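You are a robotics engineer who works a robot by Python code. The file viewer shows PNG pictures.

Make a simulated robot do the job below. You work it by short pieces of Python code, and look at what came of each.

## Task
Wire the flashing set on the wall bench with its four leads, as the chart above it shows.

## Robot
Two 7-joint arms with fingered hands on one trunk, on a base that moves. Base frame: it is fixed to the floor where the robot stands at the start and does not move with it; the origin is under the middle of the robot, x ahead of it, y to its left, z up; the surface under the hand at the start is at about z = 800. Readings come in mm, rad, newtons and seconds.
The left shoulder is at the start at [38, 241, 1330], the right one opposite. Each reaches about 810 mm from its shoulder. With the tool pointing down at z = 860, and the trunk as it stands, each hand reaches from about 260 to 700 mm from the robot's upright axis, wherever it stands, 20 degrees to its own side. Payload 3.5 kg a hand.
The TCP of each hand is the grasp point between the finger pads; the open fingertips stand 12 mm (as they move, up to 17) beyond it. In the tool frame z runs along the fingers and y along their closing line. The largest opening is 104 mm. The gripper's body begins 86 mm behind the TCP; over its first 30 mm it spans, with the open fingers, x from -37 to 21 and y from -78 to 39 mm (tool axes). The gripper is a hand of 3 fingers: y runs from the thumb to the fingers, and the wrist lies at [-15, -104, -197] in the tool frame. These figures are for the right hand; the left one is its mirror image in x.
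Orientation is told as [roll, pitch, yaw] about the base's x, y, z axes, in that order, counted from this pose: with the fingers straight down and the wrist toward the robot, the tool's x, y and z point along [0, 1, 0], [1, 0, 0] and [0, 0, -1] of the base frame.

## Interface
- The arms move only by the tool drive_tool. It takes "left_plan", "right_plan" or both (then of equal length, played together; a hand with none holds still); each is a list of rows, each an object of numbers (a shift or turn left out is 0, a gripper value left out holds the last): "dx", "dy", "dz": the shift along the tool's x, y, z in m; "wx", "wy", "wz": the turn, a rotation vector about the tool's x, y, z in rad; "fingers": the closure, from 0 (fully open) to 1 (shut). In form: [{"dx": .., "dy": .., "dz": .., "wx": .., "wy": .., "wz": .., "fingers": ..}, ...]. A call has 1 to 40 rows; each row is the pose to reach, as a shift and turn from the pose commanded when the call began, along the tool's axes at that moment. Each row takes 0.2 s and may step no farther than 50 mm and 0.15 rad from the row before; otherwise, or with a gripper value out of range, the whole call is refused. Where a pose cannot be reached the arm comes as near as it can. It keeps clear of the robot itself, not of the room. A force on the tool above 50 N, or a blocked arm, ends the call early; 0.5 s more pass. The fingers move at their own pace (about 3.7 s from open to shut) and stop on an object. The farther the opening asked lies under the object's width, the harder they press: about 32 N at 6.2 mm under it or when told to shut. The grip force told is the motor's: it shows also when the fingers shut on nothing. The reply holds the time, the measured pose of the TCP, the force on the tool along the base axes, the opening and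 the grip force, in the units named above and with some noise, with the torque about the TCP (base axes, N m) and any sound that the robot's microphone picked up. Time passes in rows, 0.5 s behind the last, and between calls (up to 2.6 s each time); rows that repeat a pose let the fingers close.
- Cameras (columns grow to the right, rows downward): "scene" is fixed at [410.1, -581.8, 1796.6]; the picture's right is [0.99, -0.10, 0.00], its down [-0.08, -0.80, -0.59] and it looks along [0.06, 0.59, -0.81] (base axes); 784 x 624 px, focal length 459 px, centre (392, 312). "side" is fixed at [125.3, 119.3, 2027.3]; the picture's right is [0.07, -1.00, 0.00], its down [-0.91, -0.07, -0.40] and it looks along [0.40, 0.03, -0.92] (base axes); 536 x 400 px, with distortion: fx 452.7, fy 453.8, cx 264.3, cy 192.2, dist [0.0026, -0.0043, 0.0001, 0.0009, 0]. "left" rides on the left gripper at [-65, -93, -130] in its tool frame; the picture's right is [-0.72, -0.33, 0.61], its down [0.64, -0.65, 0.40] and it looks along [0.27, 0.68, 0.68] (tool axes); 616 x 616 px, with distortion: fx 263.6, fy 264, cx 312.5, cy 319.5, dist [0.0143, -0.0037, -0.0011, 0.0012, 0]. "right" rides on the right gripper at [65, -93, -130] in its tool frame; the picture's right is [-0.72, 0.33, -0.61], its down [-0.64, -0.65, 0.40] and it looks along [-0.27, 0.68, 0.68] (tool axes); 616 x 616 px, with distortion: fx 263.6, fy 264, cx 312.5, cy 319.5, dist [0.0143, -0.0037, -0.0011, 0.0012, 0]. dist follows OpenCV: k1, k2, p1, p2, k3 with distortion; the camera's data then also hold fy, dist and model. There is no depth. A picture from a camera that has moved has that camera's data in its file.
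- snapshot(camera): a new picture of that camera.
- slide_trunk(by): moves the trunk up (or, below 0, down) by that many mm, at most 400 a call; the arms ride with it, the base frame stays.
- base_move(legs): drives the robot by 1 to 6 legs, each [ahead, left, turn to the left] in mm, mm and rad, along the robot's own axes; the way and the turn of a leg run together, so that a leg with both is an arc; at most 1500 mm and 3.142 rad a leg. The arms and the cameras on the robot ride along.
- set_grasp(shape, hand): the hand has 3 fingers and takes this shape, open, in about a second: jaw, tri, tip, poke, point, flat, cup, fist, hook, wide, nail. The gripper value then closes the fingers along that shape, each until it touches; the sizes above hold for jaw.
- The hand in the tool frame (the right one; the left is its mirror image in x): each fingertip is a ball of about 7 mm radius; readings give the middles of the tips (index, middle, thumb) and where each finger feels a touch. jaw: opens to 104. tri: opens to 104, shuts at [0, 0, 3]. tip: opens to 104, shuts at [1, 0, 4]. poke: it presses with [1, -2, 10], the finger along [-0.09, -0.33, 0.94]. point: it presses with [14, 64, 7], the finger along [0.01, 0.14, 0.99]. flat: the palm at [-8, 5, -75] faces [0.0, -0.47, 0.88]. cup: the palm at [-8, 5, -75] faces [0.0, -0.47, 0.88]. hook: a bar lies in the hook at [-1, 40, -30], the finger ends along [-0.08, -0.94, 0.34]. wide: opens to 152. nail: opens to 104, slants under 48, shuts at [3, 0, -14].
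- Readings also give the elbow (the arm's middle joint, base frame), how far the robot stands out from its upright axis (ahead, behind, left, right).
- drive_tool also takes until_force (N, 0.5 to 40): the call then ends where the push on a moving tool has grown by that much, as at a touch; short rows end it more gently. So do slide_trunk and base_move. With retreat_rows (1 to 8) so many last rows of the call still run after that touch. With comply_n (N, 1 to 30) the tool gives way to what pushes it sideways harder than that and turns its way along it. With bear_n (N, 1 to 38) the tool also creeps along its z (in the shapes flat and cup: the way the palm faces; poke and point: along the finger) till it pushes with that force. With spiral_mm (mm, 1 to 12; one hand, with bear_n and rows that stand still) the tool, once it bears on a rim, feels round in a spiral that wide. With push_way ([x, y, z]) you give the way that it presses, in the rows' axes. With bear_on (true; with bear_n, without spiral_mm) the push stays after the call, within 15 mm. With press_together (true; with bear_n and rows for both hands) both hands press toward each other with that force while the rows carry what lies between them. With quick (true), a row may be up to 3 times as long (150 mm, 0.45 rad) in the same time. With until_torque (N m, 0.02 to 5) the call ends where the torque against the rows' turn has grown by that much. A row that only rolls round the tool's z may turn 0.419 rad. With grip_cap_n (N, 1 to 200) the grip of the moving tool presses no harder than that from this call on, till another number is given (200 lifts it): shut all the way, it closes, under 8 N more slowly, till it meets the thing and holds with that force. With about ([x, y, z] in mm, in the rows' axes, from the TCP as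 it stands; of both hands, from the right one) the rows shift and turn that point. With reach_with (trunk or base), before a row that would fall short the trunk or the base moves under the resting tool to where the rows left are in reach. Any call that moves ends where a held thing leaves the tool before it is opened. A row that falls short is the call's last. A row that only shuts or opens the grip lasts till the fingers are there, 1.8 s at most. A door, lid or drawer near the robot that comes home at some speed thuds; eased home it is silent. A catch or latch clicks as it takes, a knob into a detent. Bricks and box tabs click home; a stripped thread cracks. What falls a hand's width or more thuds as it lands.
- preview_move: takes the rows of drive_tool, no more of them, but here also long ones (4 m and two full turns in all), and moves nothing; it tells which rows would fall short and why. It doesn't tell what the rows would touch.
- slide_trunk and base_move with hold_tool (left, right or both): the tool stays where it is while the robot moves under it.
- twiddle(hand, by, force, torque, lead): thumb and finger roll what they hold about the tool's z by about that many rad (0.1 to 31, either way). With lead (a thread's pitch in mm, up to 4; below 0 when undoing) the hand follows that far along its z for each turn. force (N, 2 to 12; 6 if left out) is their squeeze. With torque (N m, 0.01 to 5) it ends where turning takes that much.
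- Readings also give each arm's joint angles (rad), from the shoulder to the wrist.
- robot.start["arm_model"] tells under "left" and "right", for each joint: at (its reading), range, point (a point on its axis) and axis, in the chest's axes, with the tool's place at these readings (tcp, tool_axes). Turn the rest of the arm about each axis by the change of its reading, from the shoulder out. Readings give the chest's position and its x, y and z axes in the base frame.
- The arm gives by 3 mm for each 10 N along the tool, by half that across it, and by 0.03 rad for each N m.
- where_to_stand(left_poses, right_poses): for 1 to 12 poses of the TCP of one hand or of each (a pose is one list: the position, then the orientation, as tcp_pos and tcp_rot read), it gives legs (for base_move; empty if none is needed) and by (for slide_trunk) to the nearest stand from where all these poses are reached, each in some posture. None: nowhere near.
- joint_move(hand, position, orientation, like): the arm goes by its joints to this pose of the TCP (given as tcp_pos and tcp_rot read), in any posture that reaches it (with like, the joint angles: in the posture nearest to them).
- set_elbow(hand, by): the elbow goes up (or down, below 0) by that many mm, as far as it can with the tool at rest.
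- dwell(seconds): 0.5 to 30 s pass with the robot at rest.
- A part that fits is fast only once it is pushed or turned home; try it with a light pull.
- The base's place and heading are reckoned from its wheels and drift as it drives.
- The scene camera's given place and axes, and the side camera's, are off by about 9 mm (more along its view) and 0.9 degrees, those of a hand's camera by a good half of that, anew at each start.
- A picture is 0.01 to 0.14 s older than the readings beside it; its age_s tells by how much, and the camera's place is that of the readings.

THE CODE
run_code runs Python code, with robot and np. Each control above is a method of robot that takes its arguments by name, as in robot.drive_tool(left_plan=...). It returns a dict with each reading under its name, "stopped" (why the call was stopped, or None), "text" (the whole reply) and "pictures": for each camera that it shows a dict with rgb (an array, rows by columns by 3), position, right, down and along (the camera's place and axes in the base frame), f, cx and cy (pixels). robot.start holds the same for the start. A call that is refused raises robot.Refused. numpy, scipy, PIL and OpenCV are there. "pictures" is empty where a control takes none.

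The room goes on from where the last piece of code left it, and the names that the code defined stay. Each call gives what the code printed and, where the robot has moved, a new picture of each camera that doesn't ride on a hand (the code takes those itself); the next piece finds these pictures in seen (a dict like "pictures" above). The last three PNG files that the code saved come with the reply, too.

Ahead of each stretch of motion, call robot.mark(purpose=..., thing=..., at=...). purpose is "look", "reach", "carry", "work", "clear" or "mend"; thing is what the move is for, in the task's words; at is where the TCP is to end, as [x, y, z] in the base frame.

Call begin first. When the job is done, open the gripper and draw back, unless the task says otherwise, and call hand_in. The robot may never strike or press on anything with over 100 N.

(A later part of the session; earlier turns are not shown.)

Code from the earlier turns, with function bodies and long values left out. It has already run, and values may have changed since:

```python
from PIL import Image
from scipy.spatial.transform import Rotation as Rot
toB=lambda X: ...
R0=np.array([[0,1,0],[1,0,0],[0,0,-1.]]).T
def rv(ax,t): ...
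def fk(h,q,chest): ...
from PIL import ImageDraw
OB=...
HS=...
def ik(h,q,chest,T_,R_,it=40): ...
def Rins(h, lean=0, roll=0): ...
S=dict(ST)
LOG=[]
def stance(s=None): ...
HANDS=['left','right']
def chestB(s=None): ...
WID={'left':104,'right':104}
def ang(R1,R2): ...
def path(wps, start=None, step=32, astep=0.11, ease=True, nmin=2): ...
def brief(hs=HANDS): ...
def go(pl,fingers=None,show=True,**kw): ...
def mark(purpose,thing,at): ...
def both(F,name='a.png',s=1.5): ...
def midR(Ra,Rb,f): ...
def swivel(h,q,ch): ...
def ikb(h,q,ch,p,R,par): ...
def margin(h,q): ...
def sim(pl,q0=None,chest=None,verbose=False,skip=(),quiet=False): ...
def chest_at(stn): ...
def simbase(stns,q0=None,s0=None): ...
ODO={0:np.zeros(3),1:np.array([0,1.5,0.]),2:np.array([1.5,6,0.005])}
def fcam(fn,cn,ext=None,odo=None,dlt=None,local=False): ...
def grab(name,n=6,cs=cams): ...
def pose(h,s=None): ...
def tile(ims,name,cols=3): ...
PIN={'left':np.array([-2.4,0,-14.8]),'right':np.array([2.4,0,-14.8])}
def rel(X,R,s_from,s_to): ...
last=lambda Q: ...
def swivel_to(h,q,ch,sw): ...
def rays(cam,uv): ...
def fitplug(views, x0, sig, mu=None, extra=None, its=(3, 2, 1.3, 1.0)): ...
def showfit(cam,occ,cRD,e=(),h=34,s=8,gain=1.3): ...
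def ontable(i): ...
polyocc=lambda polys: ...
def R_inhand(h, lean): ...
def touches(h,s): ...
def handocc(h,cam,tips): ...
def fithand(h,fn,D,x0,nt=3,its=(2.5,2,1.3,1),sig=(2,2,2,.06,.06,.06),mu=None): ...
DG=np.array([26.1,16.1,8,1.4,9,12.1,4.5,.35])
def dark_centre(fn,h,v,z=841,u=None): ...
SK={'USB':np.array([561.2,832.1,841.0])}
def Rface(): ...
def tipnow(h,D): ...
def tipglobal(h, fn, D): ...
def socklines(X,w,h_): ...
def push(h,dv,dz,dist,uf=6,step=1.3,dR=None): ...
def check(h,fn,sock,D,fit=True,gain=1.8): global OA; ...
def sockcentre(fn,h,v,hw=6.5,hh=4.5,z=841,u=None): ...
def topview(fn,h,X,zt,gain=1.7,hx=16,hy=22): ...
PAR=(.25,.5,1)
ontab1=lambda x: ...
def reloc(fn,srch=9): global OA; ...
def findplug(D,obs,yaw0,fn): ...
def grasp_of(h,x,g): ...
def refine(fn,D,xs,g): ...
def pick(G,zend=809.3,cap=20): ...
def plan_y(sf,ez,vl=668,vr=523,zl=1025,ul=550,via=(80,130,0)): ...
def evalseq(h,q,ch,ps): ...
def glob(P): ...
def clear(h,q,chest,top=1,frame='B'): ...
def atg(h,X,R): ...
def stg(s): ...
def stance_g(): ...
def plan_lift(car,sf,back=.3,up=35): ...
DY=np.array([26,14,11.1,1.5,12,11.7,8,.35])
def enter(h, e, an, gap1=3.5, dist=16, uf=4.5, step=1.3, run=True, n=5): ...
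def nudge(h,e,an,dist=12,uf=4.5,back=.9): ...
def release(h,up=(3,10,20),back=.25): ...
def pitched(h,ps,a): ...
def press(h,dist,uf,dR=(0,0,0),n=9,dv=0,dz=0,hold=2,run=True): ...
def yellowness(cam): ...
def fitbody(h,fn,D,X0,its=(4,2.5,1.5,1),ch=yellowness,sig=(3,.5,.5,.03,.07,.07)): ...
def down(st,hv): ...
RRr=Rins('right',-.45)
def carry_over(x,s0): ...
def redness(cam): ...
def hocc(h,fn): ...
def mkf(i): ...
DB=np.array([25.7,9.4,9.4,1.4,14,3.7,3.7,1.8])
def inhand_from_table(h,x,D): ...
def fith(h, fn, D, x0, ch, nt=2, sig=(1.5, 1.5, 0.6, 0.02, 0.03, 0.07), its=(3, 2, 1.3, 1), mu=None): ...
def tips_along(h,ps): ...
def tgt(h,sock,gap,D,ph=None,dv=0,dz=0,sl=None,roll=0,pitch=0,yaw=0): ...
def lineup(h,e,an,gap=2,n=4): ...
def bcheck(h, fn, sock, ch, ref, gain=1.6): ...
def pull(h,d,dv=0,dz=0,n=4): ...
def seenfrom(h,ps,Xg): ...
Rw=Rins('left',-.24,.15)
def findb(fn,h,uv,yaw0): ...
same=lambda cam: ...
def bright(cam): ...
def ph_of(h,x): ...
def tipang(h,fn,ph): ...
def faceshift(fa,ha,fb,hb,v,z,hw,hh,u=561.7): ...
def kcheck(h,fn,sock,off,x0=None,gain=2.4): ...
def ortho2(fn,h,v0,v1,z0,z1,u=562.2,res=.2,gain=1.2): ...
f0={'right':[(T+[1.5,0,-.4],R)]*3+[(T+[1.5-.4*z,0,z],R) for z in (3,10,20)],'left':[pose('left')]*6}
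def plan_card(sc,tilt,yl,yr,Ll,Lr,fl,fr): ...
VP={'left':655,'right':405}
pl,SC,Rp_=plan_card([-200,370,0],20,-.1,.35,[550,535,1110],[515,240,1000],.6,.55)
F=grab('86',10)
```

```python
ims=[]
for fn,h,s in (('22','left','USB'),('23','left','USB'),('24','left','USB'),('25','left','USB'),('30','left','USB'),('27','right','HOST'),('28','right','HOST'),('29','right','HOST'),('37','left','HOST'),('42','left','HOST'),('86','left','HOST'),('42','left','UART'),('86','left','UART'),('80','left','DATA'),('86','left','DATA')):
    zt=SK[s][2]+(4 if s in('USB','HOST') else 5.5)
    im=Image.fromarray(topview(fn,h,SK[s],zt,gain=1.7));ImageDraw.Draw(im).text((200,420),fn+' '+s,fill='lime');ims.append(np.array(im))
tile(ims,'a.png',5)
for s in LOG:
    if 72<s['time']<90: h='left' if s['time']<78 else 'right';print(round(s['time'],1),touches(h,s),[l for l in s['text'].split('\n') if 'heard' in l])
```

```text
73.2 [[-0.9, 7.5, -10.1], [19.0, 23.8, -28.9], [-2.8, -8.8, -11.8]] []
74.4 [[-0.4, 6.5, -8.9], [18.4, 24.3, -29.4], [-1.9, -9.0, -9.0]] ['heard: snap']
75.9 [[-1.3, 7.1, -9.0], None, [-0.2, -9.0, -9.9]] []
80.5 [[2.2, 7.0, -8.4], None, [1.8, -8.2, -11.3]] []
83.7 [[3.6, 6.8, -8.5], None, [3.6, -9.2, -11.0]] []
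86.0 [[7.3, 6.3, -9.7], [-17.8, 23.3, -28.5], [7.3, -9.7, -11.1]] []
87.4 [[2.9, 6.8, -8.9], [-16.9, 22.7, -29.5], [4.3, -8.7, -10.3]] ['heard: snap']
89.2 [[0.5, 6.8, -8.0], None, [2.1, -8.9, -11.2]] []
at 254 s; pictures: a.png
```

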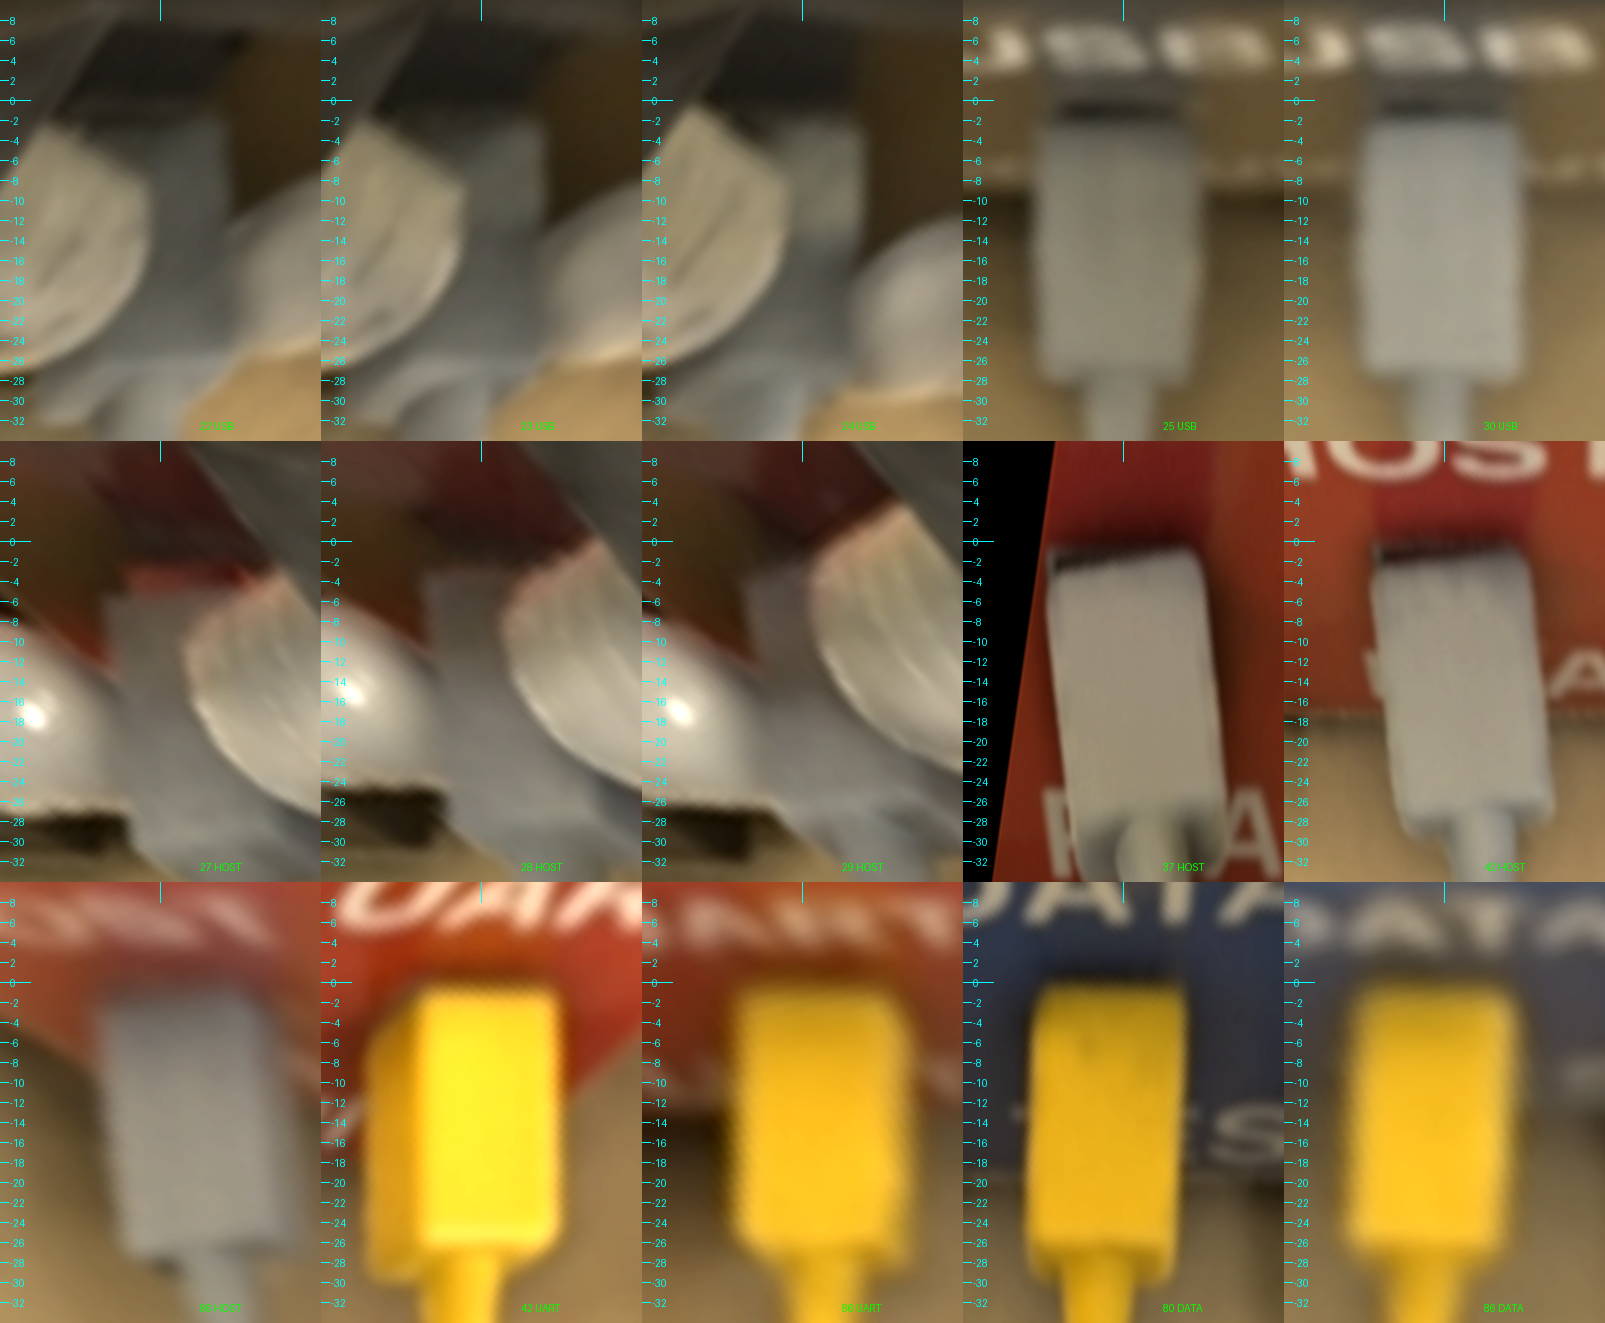

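```python
def fitseat(obs,D,X0,ch,roll=0):
    Db_=np.array(D,float);Db_[4:]=[.3,1,1,.1];fun=lambda x:(x[:3],Rot.from_rotvec(np.r_[0,x[4:]]).as_matrix()@rv([1,0,0],x[3]),Db_)
    vw=[(ch(fcam(fn,h)),None,fun) for fn,h in obs]
    x,sd_,E=fitplug(vw,np.r_[X0,roll,0,0],[2,1,.3,.1,.05,.1],its=(2.5,2,1.3,1));return x,sd_,[showfit(fcam(fn,h),None,fun(x),e[3],30,5,1.6) for (fn,h),e in zip(obs,E)]
ims=[]
for s,D,ch,roll,obsl in (('USB',DG,same,0,[('25','left'),('30','left')]),('HOST',DG,same,0,[('37','left'),('42','left'),('53','left')]),('UART',DY,yellowness,0,[('42','left'),('53','left')]),('DATA',DY,yellowness,0,[('65','left'),('80','left'),('76','left')]),
      ('FM',DB,bright,.08,[('80','left'),('86','left')]),('FP',DB,redness,.2,[('65','left'),('80','left'),('70','left'),('86','right')]),('SP',DB,redness,0,[('70','right'),('86','right')]),('SM',DB,same,0,[('86','right')])):
    for o in obsl:
        x,sd_,im=fitseat([o],D,SK[s]-[.5,0,0],ch,roll);ims+=im
        print(s,o,'front-face',(x[:3]-SK[s]).round(2),'+-',sd_[0].round(2),'ang',np.degrees(x[3:]).round(1))
tile(ims,'a.png',7)
```

```text
USB ('25', 'left') front-face [-1.88  0.94 -0.  ] +- 0.29 ang [ 1.7 -0.4  0.2]
USB ('30', 'left') front-face [-1.75  0.79 -0.01] +- 0.25 ang [ 5.5 -0.3 -0. ]
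HOST ('37', 'left') front-face [-1.2  -0.43 -0.06] +- 0.39 ang [-7.8  2.2 -0.8]
HOST ('42', 'left') front-face [-1.36 -0.23  0.01] +- 0.21 ang [1.6 0.1 6.2]
HOST ('53', 'left') front-face [-1.4  -0.48 -0.02] +- 0.2 ang [-1.6 -0.   6.1]
UART ('42', 'left') front-face [-0.65  0.03 -0.06] +- 0.29 ang [ 1.9  0.5 -0.6]
UART ('53', 'left') front-face [-0.9  -0.68  0.03] +- 0.27 ang [11.5  0.6 -0.9]
DATA ('65', 'left') front-face [-0.17  0.34 -0.02] +- 0.3 ang [-1.1 -0.  -3. ]
DATA ('80', 'left') front-face [-0.04  0.45 -0.03] +- 0.3 ang [-1.1  0.2 -2.9]
DATA ('76', 'left') front-face [0.49 0.25 0.01] +- 0.43 ang [ 0.5  0.3 -3. ]
FM ('80', 'left') front-face [ 0.07  0.65 -0.02] +- 0.53 ang [ 3.  -0.9 -0.5]
FM ('86', 'left') front-face [0.83 0.25 0.01] +- 0.55 ang [ 6.1  0.1 -0.3]
FP ('65', 'left') front-face [ 0.07 -0.12  0.03] +- 0.48 ang [11.9  0.2  0.6]
FP ('80', 'left') front-face [ 0.08 -0.3   0.05] +- 0.54 ang [12.7  0.4 -1.2]
FP ('70', 'left') front-face [ 1.85 -0.28  0.04] +- 0.36 ang [14.2 -0.3 -0.2]
FP ('86', 'right') front-face [2.19 0.35 0.07] +- 0.58 ang [13.1 -0.3  0.4]
SP ('70', 'right') front-face [ 1.83 -0.18  0.02] +- 0.45 ang [-0.5 -0.  -1. ]
SP ('86', 'right') front-face [ 2.52 -0.19  0.05] +- 0.53 ang [-0.9  0.6 -1.1]
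SM ('86', 'right') front-face [2.69 0.31 0.06] +- 0.54 ang [0.6 0.5 0.1]
at 254 s; pictures: none, as the robot has not moved
```

```python
ims=[]
for fn,h,s in (('86','right','SM'),('86','right','SP'),('86','right','FP'),('70','right','SP'),('70','right','FP'),('86','left','SM'),('86','left','SP'),('86','left','FP'),('86','left','FM'),('80','left','SP'),('80','left','FP'),('80','left','FM'),('65','left','FP'),('70','left','SP'),('70','left','FP')):
    im=Image.fromarray(topview(fn,h,SK[s],SK[s][2]+4.7,gain=1.7 if s!='FM' else 2.6));dd=ImageDraw.Draw(im);dd.text((200,420),fn+' '+h[0]+' '+s,fill='lime');dd.line([(40,360),(70,360)],fill='lime');dd.line([(250,360),(300,360)],fill='lime');ims.append(np.array(im))
tile(ims,'a.png',5)
for s in LOG:
    if 59<s['time']<82: print(round(s['time'],1),stance(s).round(2),(pose('left',s)[0]+pose('left',s)[1]@PIN['left']).round(1),s['left_joint angles'],toB(np.array(s['left_elbow'])).round(),round(swivel('left',np.array(s['left_joint angles']),chestB(s))))
print(ODO[5])
```

```text
60.4 [ 84.18 488.86   0.14] [ 547.   688.1 1029.7] [0.754, 0.518, -0.635, 1.609, 1.278, -1.367, -1.19] [ 259.  894. 1138.] 46
61.7 [ 84.14 489.06   0.14] [ 546.   689.  1029.4] [0.595, 0.173, -0.182, 1.609, 0.915, -1.73, -1.374] [ 260.  805. 1088.] 14
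63.6 [ 91.1  586.51   0.15] [ 547.9  790.8 1030.9] [0.597, 0.175, -0.183, 1.609, 0.916, -1.728, -1.372] [ 258.  901. 1086.] 14
66.0 [ 91.07 586.71   0.15] [528.9 825.9 880.2] [0.435, 0.26, -0.234, 1.306, 0.984, -1.384, -1.712] [ 215.  921. 1066.] 22
67.7 [ 91.07 586.71   0.15] [533.4 832.8 845.5] [0.482, 0.241, -0.272, 1.136, 0.955, -1.321, -1.803] [ 223.  914. 1072.] 23
70.6 [ 91.07 586.71   0.15] [543.2 833.9 844.7] [0.52, 0.229, -0.276, 1.075, 0.956, -1.311, -1.824] [ 237.  914. 1078.] 23
73.2 [ 91.07 586.71   0.15] [550.7 833.2 845.3] [0.56, 0.215, -0.283, 1.014, 0.956, -1.307, -1.84] [ 247.  911. 1084.] 22
74.4 [ 91.07 586.71   0.15] [550.3 833.9 845.2] [0.552, 0.218, -0.281, 1.03, 0.956, -1.306, -1.836] [ 243.  912. 1080.] 22
75.9 [ 91.07 586.71   0.15] [546.9 833.9 845.8] [0.538, 0.225, -0.279, 1.054, 0.958, -1.311, -1.827] [ 241.  912. 1079.] 23
80.5 [ 91.07 586.71   0.15] [ 595.9  818.5 1013.7] [0.689, 0.234, -0.422, 1.552, 0.492, -1.531, -0.326] [ 274.  917. 1106.] 25
[ 0.84 -3.35  0.01]
at 254 s; pictures: a.png
```

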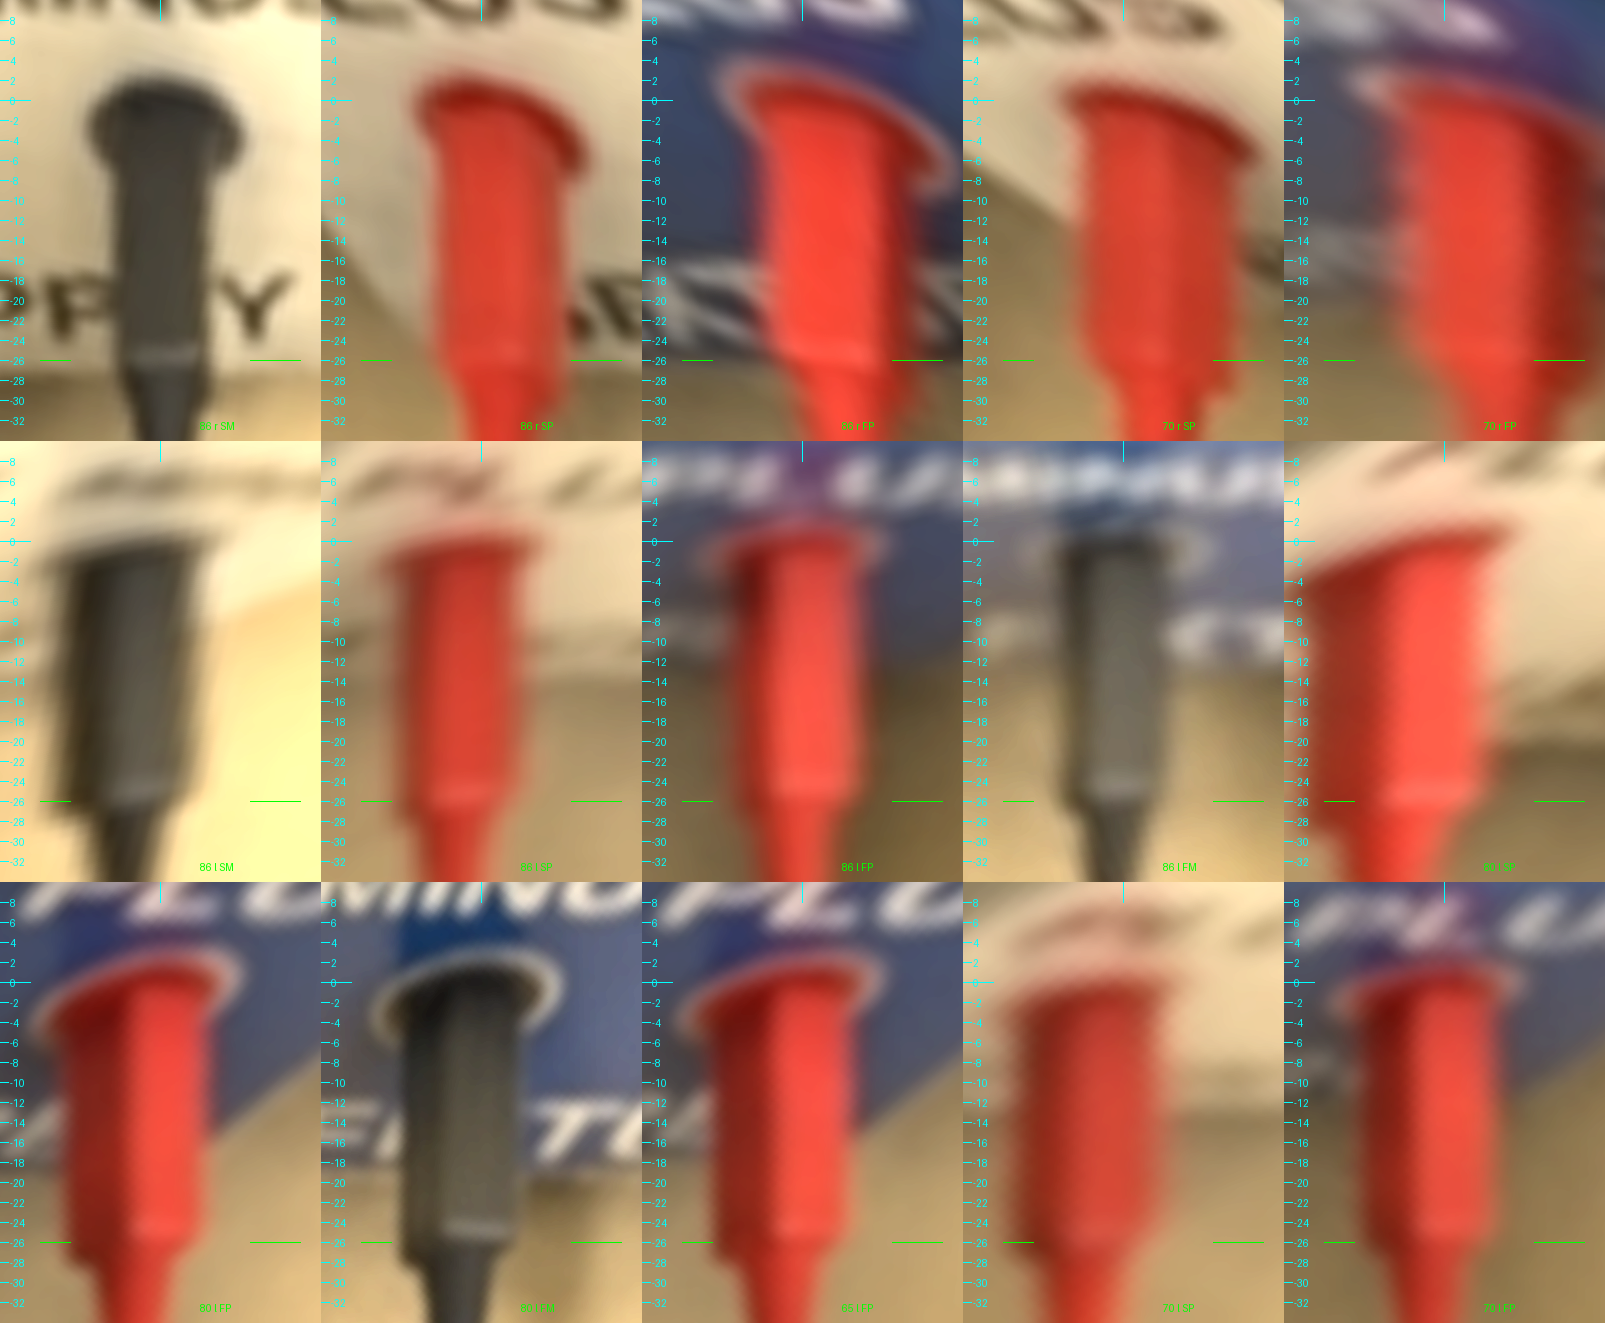

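```python
import inspect
print(SK); print(OB); print(PIN); print(DG,DY,DB)
brief()
from PIL import Image
for c in ['scene','side','left']:
    p=robot.snapshot(camera=c)['pictures'][c]
    im=Image.fromarray(p['rgb']); im=im.resize((im.width*2,im.height*2),Image.LANCZOS); im.save(f'now_{c}.png')
```

```text
{'USB': array([561.2, 832.1, 841. ]), 'HOST': array([561.3, 732.5, 841.1]), 'UART': array([561.3, 633. , 841. ]), 'DATA': array([561.7, 543.6, 840.3]), 'FM': array([561.7, 491.9, 840.5]), 'FP': array([561.7, 441.9, 840.5]), 'SP': array([562.2, 346.9, 840.4]), 'SM': array([562.2 , 250.85, 840.5 ])}
{'card': (array([334. , 551.5, 932.5]), array([[ 0.  , -0.5 , -0.87],
       [ 1.  ,  0.  ,  0.  ],
       [ 0.  , -0.87,  0.5 ]]), array([210.5 , 151.88,   2.  ])), 'psu': (array([628.5, 299. , 870.5]), array([[1., 0., 0.],
       [0., 1., 0.],
       [0., 0., 1.]]), array([66.5, 75. , 71.5])), 'blue': (array([622. , 491. , 838.5]), array([[1., 0., 0.],
       [0., 1., 0.],
       [0., 0., 1.]]), array([60. , 83. , 39.5])), 'pcb': (array([621.5, 492.5, 842. ]), array([[1., 0., 0.],
       [0., 1., 0.],
       [0., 0., 1.]]), array([23.5, 67.5, 43. ])), 'red': (array([612. , 682.5, 838.5]), array([[1., 0., 0.],
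       [0., 1., 0.],
       [0., 0., 1.]]), array([50. , 74.5, 39.5])), 'blk': (array([628. , 853.5, 838.5]), array([[1., 0., 0.],
       [0., 1., 0.],
       [0., 0., 1.]]), array([66. , 63.5, 39.5])), 'wall': (array([ 802.,    0., 1500.]), array([[1., 0., 0.],
       [0., 1., 0.],
       [0., 0., 1.]]), array([  98., 2000., 1500.])), 'lwall': (array([-550. , 1097.5, 1500. ]), array([[1., 0., 0.],
       [0., 1., 0.],
       [0., 0., 1.]]), array([1450. ,  102.5, 1500. ])), 'table': (array([483.5, 262. , 782.5]), array([[1., 0., 0.],
       [0., 1., 0.],
       [0., 0., 1.]]), array([227.5, 736. ,  17.5])), 'dataplug': (array([548.7, 544.6, 840.5]), array([[1., 0., 0.],
       [0., 1., 0.],
       [0., 0., 1.]]), array([13. ,  7.2,  5.6])), 'fplug': (array([548.7, 441.9, 840.5]), array([[1., 0., 0.],
       [0., 1., 0.],
       [0., 0., 1.]]), array([13. ,  5.3,  5.3])), 'splug': (array([549.2, 346.9, 840.5]), array([[1., 0., 0.],
       [0., 1., 0.],
       [0., 0., 1.]]), array([13,  5,  5]))}
{'left': array([ -2.4,   0. , -14.8]), 'right': array([  2.4,   0. , -14.8])}
[26.1  16.1   8.    1.4   9.   12.1   4.5   0.35] [26.   14.   11.1   1.5  12.   11.7   8.    0.35] [25.7  9.4  9.4  1.4 14.   3.7  3.7  1.8]
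t 254.2 stopped None stance [ 93.8  399.75  -0.02] chest z 1332.9
  | left joints allow a turn about the tool's z of: [3.491, -2.269]
  | right joints allow a turn about the tool's z of: [1.92, -3.84]
  | stops so far: 1
left pos [ 558.42  534.59 1095.99] rpy [0.122, 0.012, -0.653] F [ 0.94 -0.15  0.2 ] M [0.01 0.01 0.  ] w 15.4 grip 0.0
   q [ 1.73  0.85 -1.83  2.1   1.   -0.96  0.79] elbow [ 361.  845. 1348.] tips [[-2.8, 14.6, -14.0], [8.2, -2.6, -47.5], [-2.9, -15.3, -15.1]]
right pos [515.02 234.01 985.23] rpy [-0.198, -0.091, 0.685] F [0.56 0.29 0.5 ] M [ 0.03  0.02 -0.04] w 21.7 grip 0.0
   q [ 0.88  0.92 -1.31  2.16  0.46 -0.98  0.61] elbow [ 272.  -69. 1202.] tips [[1.9, 18.1, -13.6], [-9.4, -4.0, -47.5], [1.8, -18.8, -15.3]]
at 254 s; pictures: now_scene.png, now_side.png, now_left.png
```

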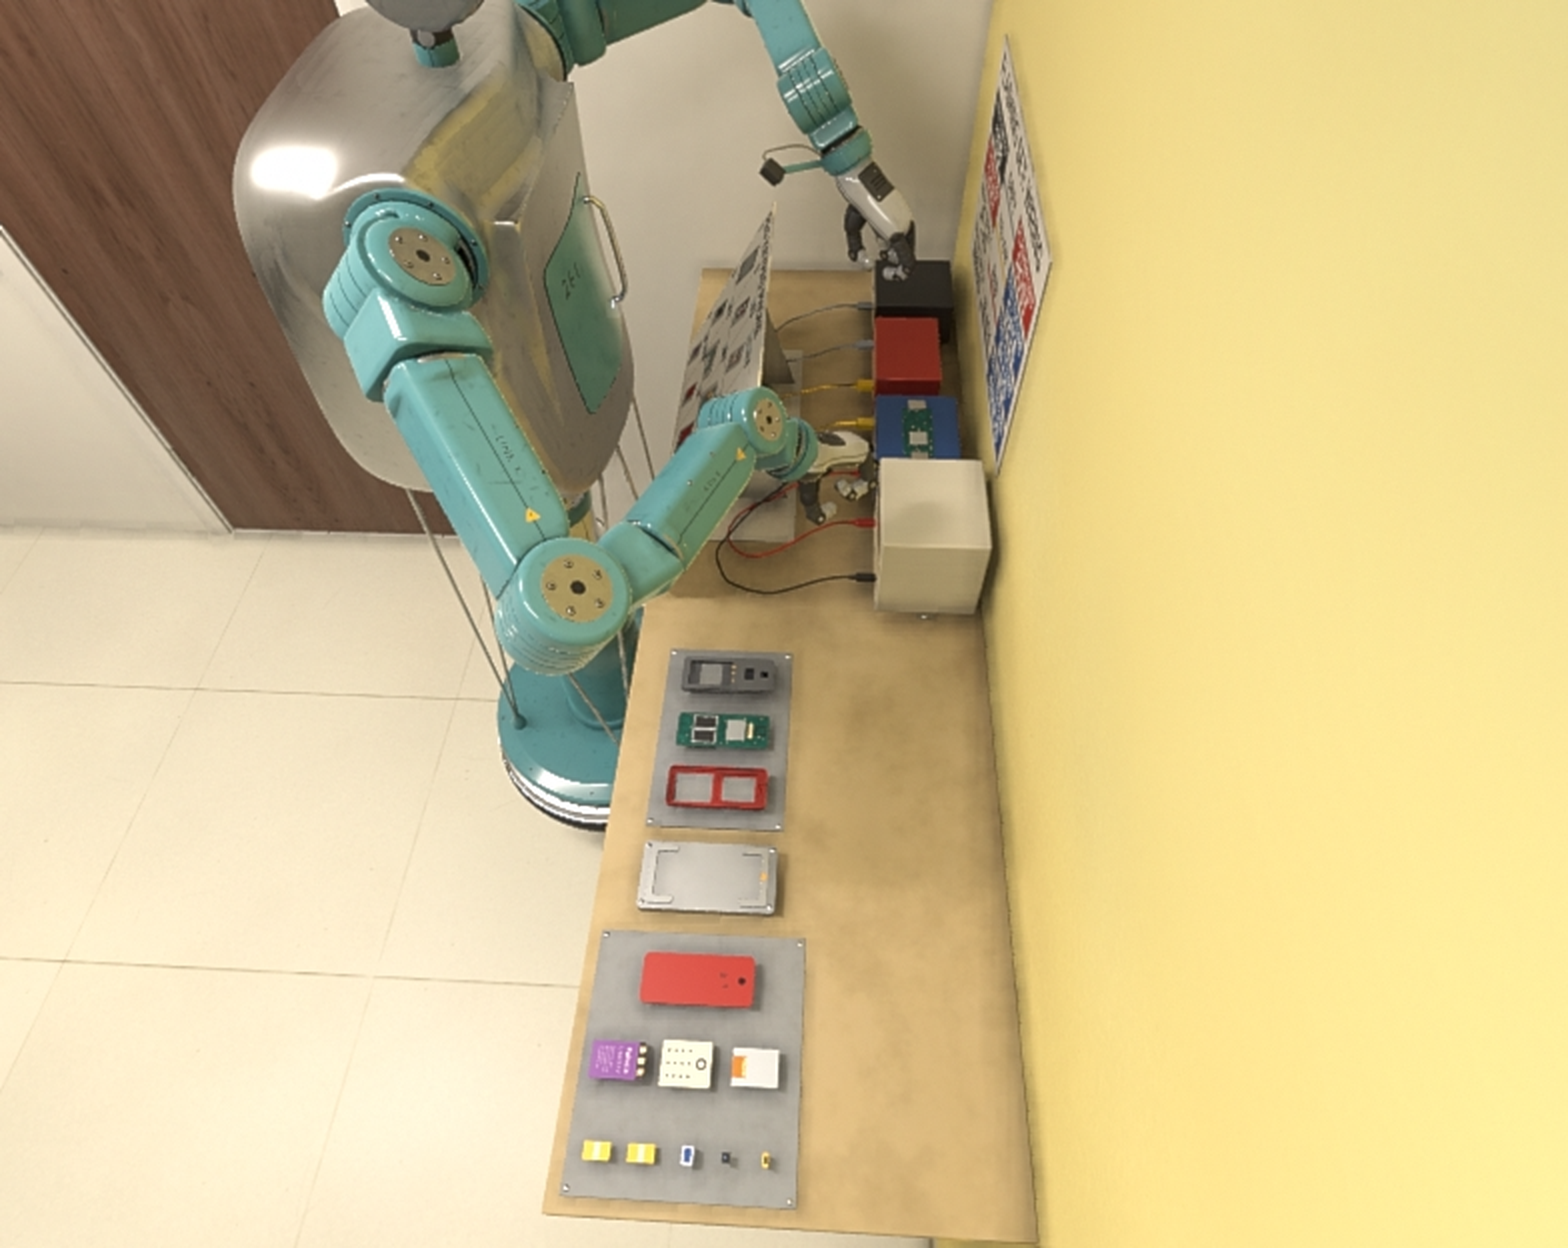

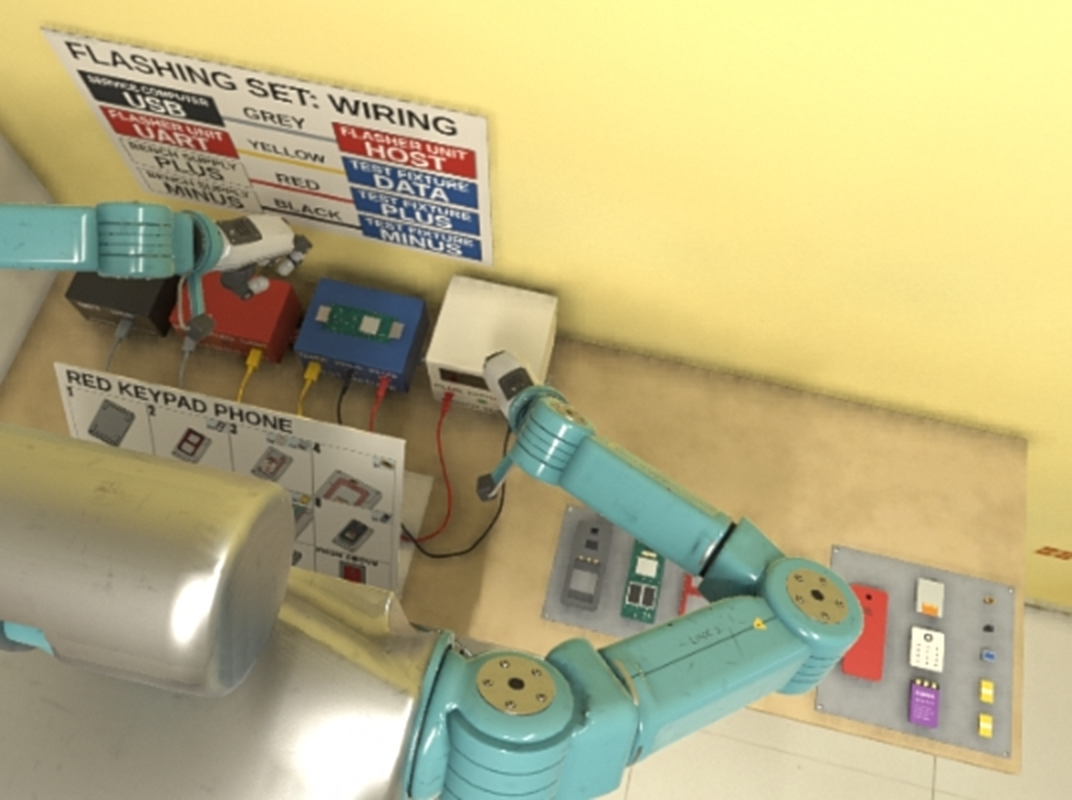

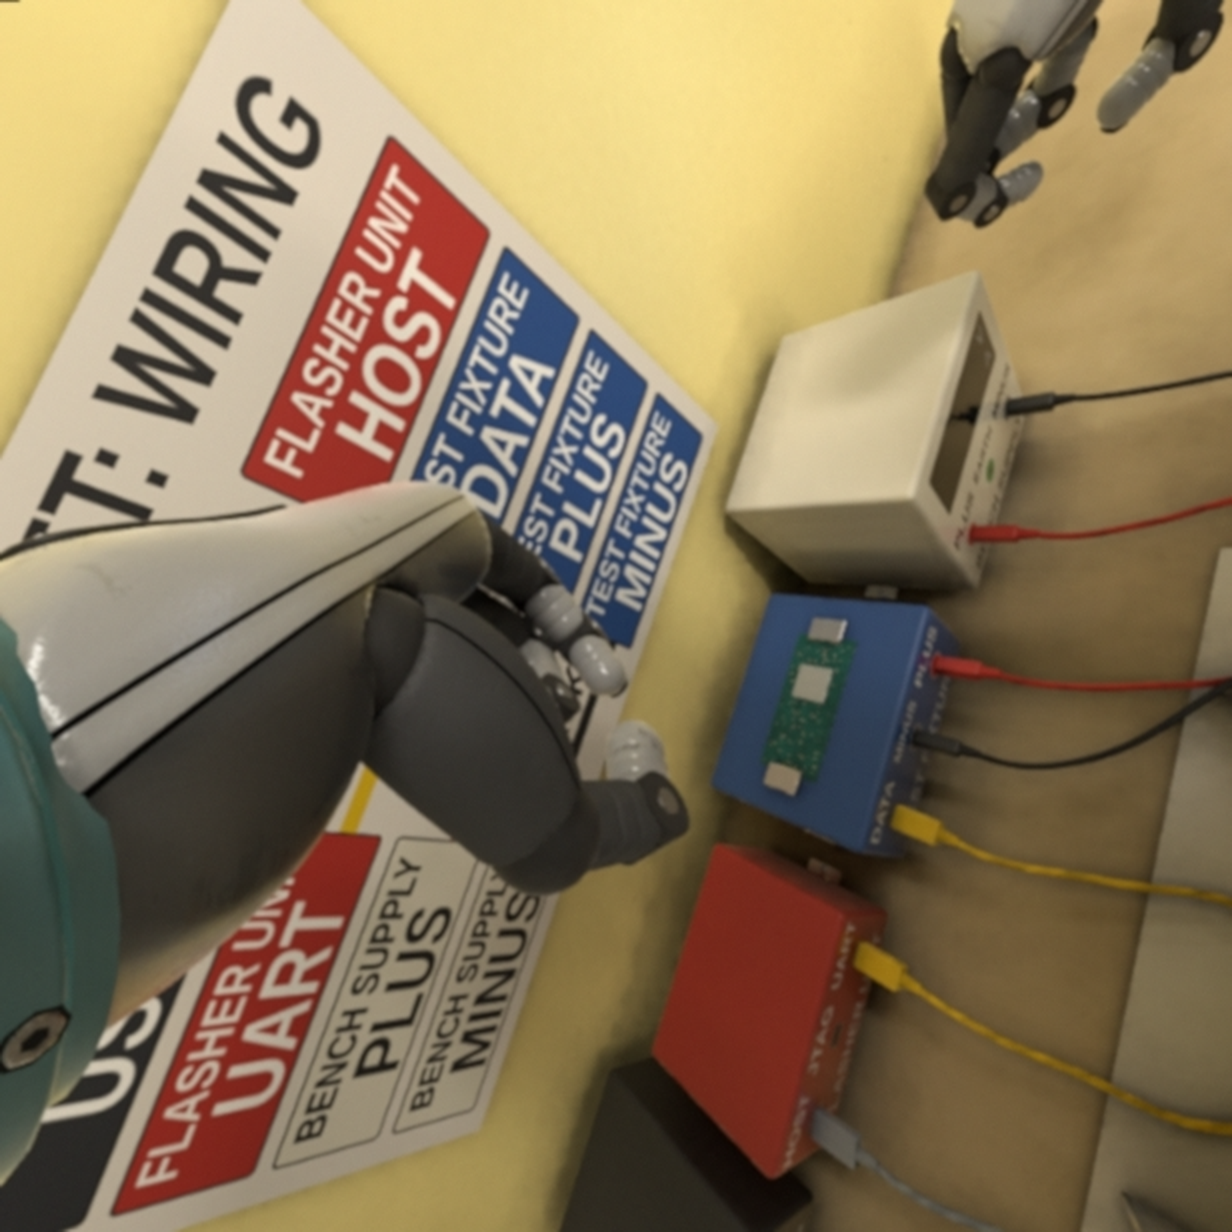

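```python
import itertools,time
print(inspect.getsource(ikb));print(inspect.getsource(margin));print(PAR);print(HS)
print([l for l in S['text'].split('\n') if l.startswith('stands')])
def solve(h,stn,X,R,sw,qs):
    ch=chest_at(stg(stn));T,Rr=atg(h,X,R)
    for q0_ in qs:
        q,ok=ik(h,np.array(q0_,float),ch,T,Rr)
        if ok:
            q=swivel_to(h,q,ch,sw);T2,R2=fk(h,q,ch)[:2]
            if np.linalg.norm(T2-T)<1 and ang(R2,Rr)<.01: return q,ch
    return None,ch
qU=[0.52,0.23,-0.28,1.08,0.96,-1.31,-1.82]
t0=time.time();res=[]
WID['left']=26
for v0,yw,ln,sw in itertools.product((392,470,540,590),(0,.2),(-.45,-.7),(10,25,40)):
    q,ch=solve('left',[92,v0,yw],[539,832,843],Rins('left',ln),sw,[qU,S['left_joint angles']])
    if q is None: print(v0,yw,ln,sw,'none');continue
    print(v0,yw,ln,sw,round(swivel('left',q,ch)),q,margin('left',q),fk('left',q,ch)[2][3].round(),[c for c in clear('left',q,ch,14) if c[1] in('lwall','card','gus')])
print(time.time()-t0, 'current swivel',swivel('left',S['left_joint angles'],chestB()))
```

```text
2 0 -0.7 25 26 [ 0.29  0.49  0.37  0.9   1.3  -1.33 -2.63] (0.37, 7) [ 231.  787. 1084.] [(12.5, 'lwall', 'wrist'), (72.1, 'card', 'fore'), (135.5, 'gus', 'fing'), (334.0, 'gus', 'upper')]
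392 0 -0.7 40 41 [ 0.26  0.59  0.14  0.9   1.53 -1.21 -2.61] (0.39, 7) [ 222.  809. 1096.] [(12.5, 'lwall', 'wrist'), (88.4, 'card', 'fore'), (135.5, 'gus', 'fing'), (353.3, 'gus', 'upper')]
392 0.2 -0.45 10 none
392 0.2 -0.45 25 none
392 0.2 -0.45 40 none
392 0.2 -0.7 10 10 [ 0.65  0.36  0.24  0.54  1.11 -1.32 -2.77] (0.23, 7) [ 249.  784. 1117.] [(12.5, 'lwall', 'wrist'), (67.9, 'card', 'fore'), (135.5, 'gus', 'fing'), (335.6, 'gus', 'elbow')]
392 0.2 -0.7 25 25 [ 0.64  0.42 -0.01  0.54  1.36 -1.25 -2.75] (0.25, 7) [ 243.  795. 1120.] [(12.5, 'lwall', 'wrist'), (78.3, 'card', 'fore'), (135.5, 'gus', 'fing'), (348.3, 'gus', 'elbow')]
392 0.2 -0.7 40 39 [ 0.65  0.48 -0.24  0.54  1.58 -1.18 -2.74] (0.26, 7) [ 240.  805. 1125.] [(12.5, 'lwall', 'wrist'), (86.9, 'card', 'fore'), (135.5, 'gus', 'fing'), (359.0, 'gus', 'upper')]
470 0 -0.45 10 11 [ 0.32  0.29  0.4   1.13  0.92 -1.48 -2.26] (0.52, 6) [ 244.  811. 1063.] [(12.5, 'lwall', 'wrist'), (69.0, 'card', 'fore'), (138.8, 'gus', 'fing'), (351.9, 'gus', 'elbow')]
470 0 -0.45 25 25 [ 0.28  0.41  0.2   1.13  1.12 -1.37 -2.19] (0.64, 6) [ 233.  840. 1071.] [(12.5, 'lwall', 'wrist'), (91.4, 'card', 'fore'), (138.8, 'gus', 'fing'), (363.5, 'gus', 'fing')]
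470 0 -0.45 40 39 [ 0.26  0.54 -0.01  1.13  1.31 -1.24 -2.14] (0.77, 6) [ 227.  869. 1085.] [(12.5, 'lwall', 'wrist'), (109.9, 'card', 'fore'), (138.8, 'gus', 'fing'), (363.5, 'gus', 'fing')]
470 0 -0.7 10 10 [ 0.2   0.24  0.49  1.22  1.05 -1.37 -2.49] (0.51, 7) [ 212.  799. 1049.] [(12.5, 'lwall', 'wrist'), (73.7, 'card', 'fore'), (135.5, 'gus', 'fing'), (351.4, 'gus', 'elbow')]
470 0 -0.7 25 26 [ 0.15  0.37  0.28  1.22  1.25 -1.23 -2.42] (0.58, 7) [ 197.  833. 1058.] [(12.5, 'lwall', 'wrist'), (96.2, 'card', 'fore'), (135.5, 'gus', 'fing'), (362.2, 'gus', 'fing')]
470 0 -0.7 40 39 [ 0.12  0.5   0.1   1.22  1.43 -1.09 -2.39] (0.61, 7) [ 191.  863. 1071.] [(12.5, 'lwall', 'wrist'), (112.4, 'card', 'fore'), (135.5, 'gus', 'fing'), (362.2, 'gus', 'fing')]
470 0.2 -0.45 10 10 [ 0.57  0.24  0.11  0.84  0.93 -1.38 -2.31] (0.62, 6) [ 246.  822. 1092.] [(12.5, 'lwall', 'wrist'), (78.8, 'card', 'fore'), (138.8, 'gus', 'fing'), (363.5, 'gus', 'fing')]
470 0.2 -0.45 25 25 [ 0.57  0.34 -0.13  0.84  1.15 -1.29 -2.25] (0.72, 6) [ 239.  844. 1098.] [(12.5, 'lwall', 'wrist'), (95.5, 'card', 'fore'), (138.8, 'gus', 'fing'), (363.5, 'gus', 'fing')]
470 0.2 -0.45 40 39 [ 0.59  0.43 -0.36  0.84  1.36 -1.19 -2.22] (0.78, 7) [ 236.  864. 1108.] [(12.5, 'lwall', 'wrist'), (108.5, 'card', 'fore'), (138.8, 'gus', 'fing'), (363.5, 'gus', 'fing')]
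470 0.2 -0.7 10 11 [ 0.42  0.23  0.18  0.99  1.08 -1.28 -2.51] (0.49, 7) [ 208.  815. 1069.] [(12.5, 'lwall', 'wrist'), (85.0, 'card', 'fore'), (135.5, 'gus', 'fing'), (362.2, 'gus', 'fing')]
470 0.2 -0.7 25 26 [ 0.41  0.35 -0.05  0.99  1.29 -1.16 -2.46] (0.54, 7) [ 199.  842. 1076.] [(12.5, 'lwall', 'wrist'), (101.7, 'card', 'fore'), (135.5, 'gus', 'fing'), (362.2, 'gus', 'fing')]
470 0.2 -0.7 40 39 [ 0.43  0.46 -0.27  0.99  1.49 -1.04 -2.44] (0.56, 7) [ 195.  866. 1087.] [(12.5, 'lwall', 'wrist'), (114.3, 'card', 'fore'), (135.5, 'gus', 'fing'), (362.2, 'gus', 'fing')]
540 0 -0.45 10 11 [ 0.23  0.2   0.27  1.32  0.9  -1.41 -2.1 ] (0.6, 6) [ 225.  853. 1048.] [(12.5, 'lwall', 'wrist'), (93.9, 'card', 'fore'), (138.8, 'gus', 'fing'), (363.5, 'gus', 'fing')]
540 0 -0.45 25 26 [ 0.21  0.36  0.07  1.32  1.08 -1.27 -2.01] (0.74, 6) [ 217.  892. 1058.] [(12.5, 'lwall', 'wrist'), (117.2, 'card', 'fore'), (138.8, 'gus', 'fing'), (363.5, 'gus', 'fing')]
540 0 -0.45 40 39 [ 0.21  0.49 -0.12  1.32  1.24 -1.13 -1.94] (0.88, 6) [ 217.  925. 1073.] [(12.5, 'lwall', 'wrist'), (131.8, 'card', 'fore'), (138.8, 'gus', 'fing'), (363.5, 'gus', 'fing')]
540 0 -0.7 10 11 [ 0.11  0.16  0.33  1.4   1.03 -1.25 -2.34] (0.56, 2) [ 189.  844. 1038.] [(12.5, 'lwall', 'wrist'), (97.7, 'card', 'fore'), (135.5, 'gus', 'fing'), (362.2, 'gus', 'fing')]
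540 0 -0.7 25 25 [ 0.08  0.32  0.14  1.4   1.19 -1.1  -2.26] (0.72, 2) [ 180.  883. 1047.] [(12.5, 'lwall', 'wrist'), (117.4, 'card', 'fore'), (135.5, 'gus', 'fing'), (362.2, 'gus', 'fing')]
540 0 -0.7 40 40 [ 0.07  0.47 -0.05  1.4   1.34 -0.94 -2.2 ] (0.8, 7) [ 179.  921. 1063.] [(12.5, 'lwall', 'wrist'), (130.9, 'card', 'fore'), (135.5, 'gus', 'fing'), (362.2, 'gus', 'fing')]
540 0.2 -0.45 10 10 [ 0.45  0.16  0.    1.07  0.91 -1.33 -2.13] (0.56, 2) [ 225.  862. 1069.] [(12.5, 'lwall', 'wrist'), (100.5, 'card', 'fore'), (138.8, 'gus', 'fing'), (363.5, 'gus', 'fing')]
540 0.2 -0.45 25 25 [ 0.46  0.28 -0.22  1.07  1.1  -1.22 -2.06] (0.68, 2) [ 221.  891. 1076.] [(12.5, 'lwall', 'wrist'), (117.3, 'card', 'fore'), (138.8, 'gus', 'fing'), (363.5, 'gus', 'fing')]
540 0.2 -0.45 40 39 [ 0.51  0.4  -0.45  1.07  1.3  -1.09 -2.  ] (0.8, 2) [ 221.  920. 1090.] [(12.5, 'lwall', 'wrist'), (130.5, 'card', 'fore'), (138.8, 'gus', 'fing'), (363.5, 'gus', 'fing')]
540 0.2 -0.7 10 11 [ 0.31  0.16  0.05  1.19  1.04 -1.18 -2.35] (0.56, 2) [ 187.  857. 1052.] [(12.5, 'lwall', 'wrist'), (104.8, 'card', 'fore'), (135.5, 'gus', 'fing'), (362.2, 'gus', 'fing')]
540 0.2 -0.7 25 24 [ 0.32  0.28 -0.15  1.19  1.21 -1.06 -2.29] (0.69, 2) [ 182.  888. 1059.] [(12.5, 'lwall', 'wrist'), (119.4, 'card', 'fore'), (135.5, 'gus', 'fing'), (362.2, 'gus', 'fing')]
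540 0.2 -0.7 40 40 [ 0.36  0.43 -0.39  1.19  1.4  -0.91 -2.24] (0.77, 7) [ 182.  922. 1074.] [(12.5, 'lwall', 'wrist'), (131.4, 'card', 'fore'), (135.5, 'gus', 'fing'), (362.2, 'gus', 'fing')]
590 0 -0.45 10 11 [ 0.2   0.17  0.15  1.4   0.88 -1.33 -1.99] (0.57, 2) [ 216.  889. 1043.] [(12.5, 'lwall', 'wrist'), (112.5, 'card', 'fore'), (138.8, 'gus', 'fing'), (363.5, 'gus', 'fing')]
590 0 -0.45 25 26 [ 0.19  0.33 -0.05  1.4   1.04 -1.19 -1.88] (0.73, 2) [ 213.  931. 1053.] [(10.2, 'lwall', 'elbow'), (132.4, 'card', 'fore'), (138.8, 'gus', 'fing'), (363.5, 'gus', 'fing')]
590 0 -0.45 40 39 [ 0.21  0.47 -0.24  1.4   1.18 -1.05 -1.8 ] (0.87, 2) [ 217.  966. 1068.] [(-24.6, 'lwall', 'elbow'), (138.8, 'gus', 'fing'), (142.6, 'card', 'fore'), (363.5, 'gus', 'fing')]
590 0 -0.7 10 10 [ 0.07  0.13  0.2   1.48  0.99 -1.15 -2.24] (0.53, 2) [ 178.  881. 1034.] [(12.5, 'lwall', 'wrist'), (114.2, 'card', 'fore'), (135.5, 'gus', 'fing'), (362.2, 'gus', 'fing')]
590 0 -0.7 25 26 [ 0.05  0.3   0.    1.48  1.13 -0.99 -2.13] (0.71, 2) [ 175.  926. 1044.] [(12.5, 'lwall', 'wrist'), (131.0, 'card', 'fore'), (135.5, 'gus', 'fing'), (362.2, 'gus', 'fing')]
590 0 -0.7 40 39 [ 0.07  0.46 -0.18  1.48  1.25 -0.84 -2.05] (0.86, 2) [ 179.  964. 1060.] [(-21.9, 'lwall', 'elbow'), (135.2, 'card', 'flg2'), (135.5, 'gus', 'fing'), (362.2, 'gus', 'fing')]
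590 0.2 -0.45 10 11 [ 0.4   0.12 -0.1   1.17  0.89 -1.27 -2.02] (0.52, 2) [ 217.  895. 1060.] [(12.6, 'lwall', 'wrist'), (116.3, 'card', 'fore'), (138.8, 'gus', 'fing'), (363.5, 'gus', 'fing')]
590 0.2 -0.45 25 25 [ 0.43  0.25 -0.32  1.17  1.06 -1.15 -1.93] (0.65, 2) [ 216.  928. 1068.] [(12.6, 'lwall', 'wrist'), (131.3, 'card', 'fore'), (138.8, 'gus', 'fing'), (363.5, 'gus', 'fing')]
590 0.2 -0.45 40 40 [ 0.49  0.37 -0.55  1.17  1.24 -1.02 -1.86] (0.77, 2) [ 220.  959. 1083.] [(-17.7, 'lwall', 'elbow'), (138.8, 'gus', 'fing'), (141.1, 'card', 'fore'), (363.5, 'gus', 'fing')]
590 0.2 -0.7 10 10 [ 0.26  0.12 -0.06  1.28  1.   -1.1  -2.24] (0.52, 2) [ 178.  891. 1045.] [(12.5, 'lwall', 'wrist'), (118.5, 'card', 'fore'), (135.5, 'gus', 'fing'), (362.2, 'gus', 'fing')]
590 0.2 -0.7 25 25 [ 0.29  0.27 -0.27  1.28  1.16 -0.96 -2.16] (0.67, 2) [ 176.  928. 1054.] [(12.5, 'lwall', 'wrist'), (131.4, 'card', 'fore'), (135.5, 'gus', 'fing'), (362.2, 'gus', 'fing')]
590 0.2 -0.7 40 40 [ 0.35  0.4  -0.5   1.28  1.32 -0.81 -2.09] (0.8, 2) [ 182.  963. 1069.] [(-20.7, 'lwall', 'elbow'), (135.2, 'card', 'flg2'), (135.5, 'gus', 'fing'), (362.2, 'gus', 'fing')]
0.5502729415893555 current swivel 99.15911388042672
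at 254 s; pictures: none, as the robot has not moved
```

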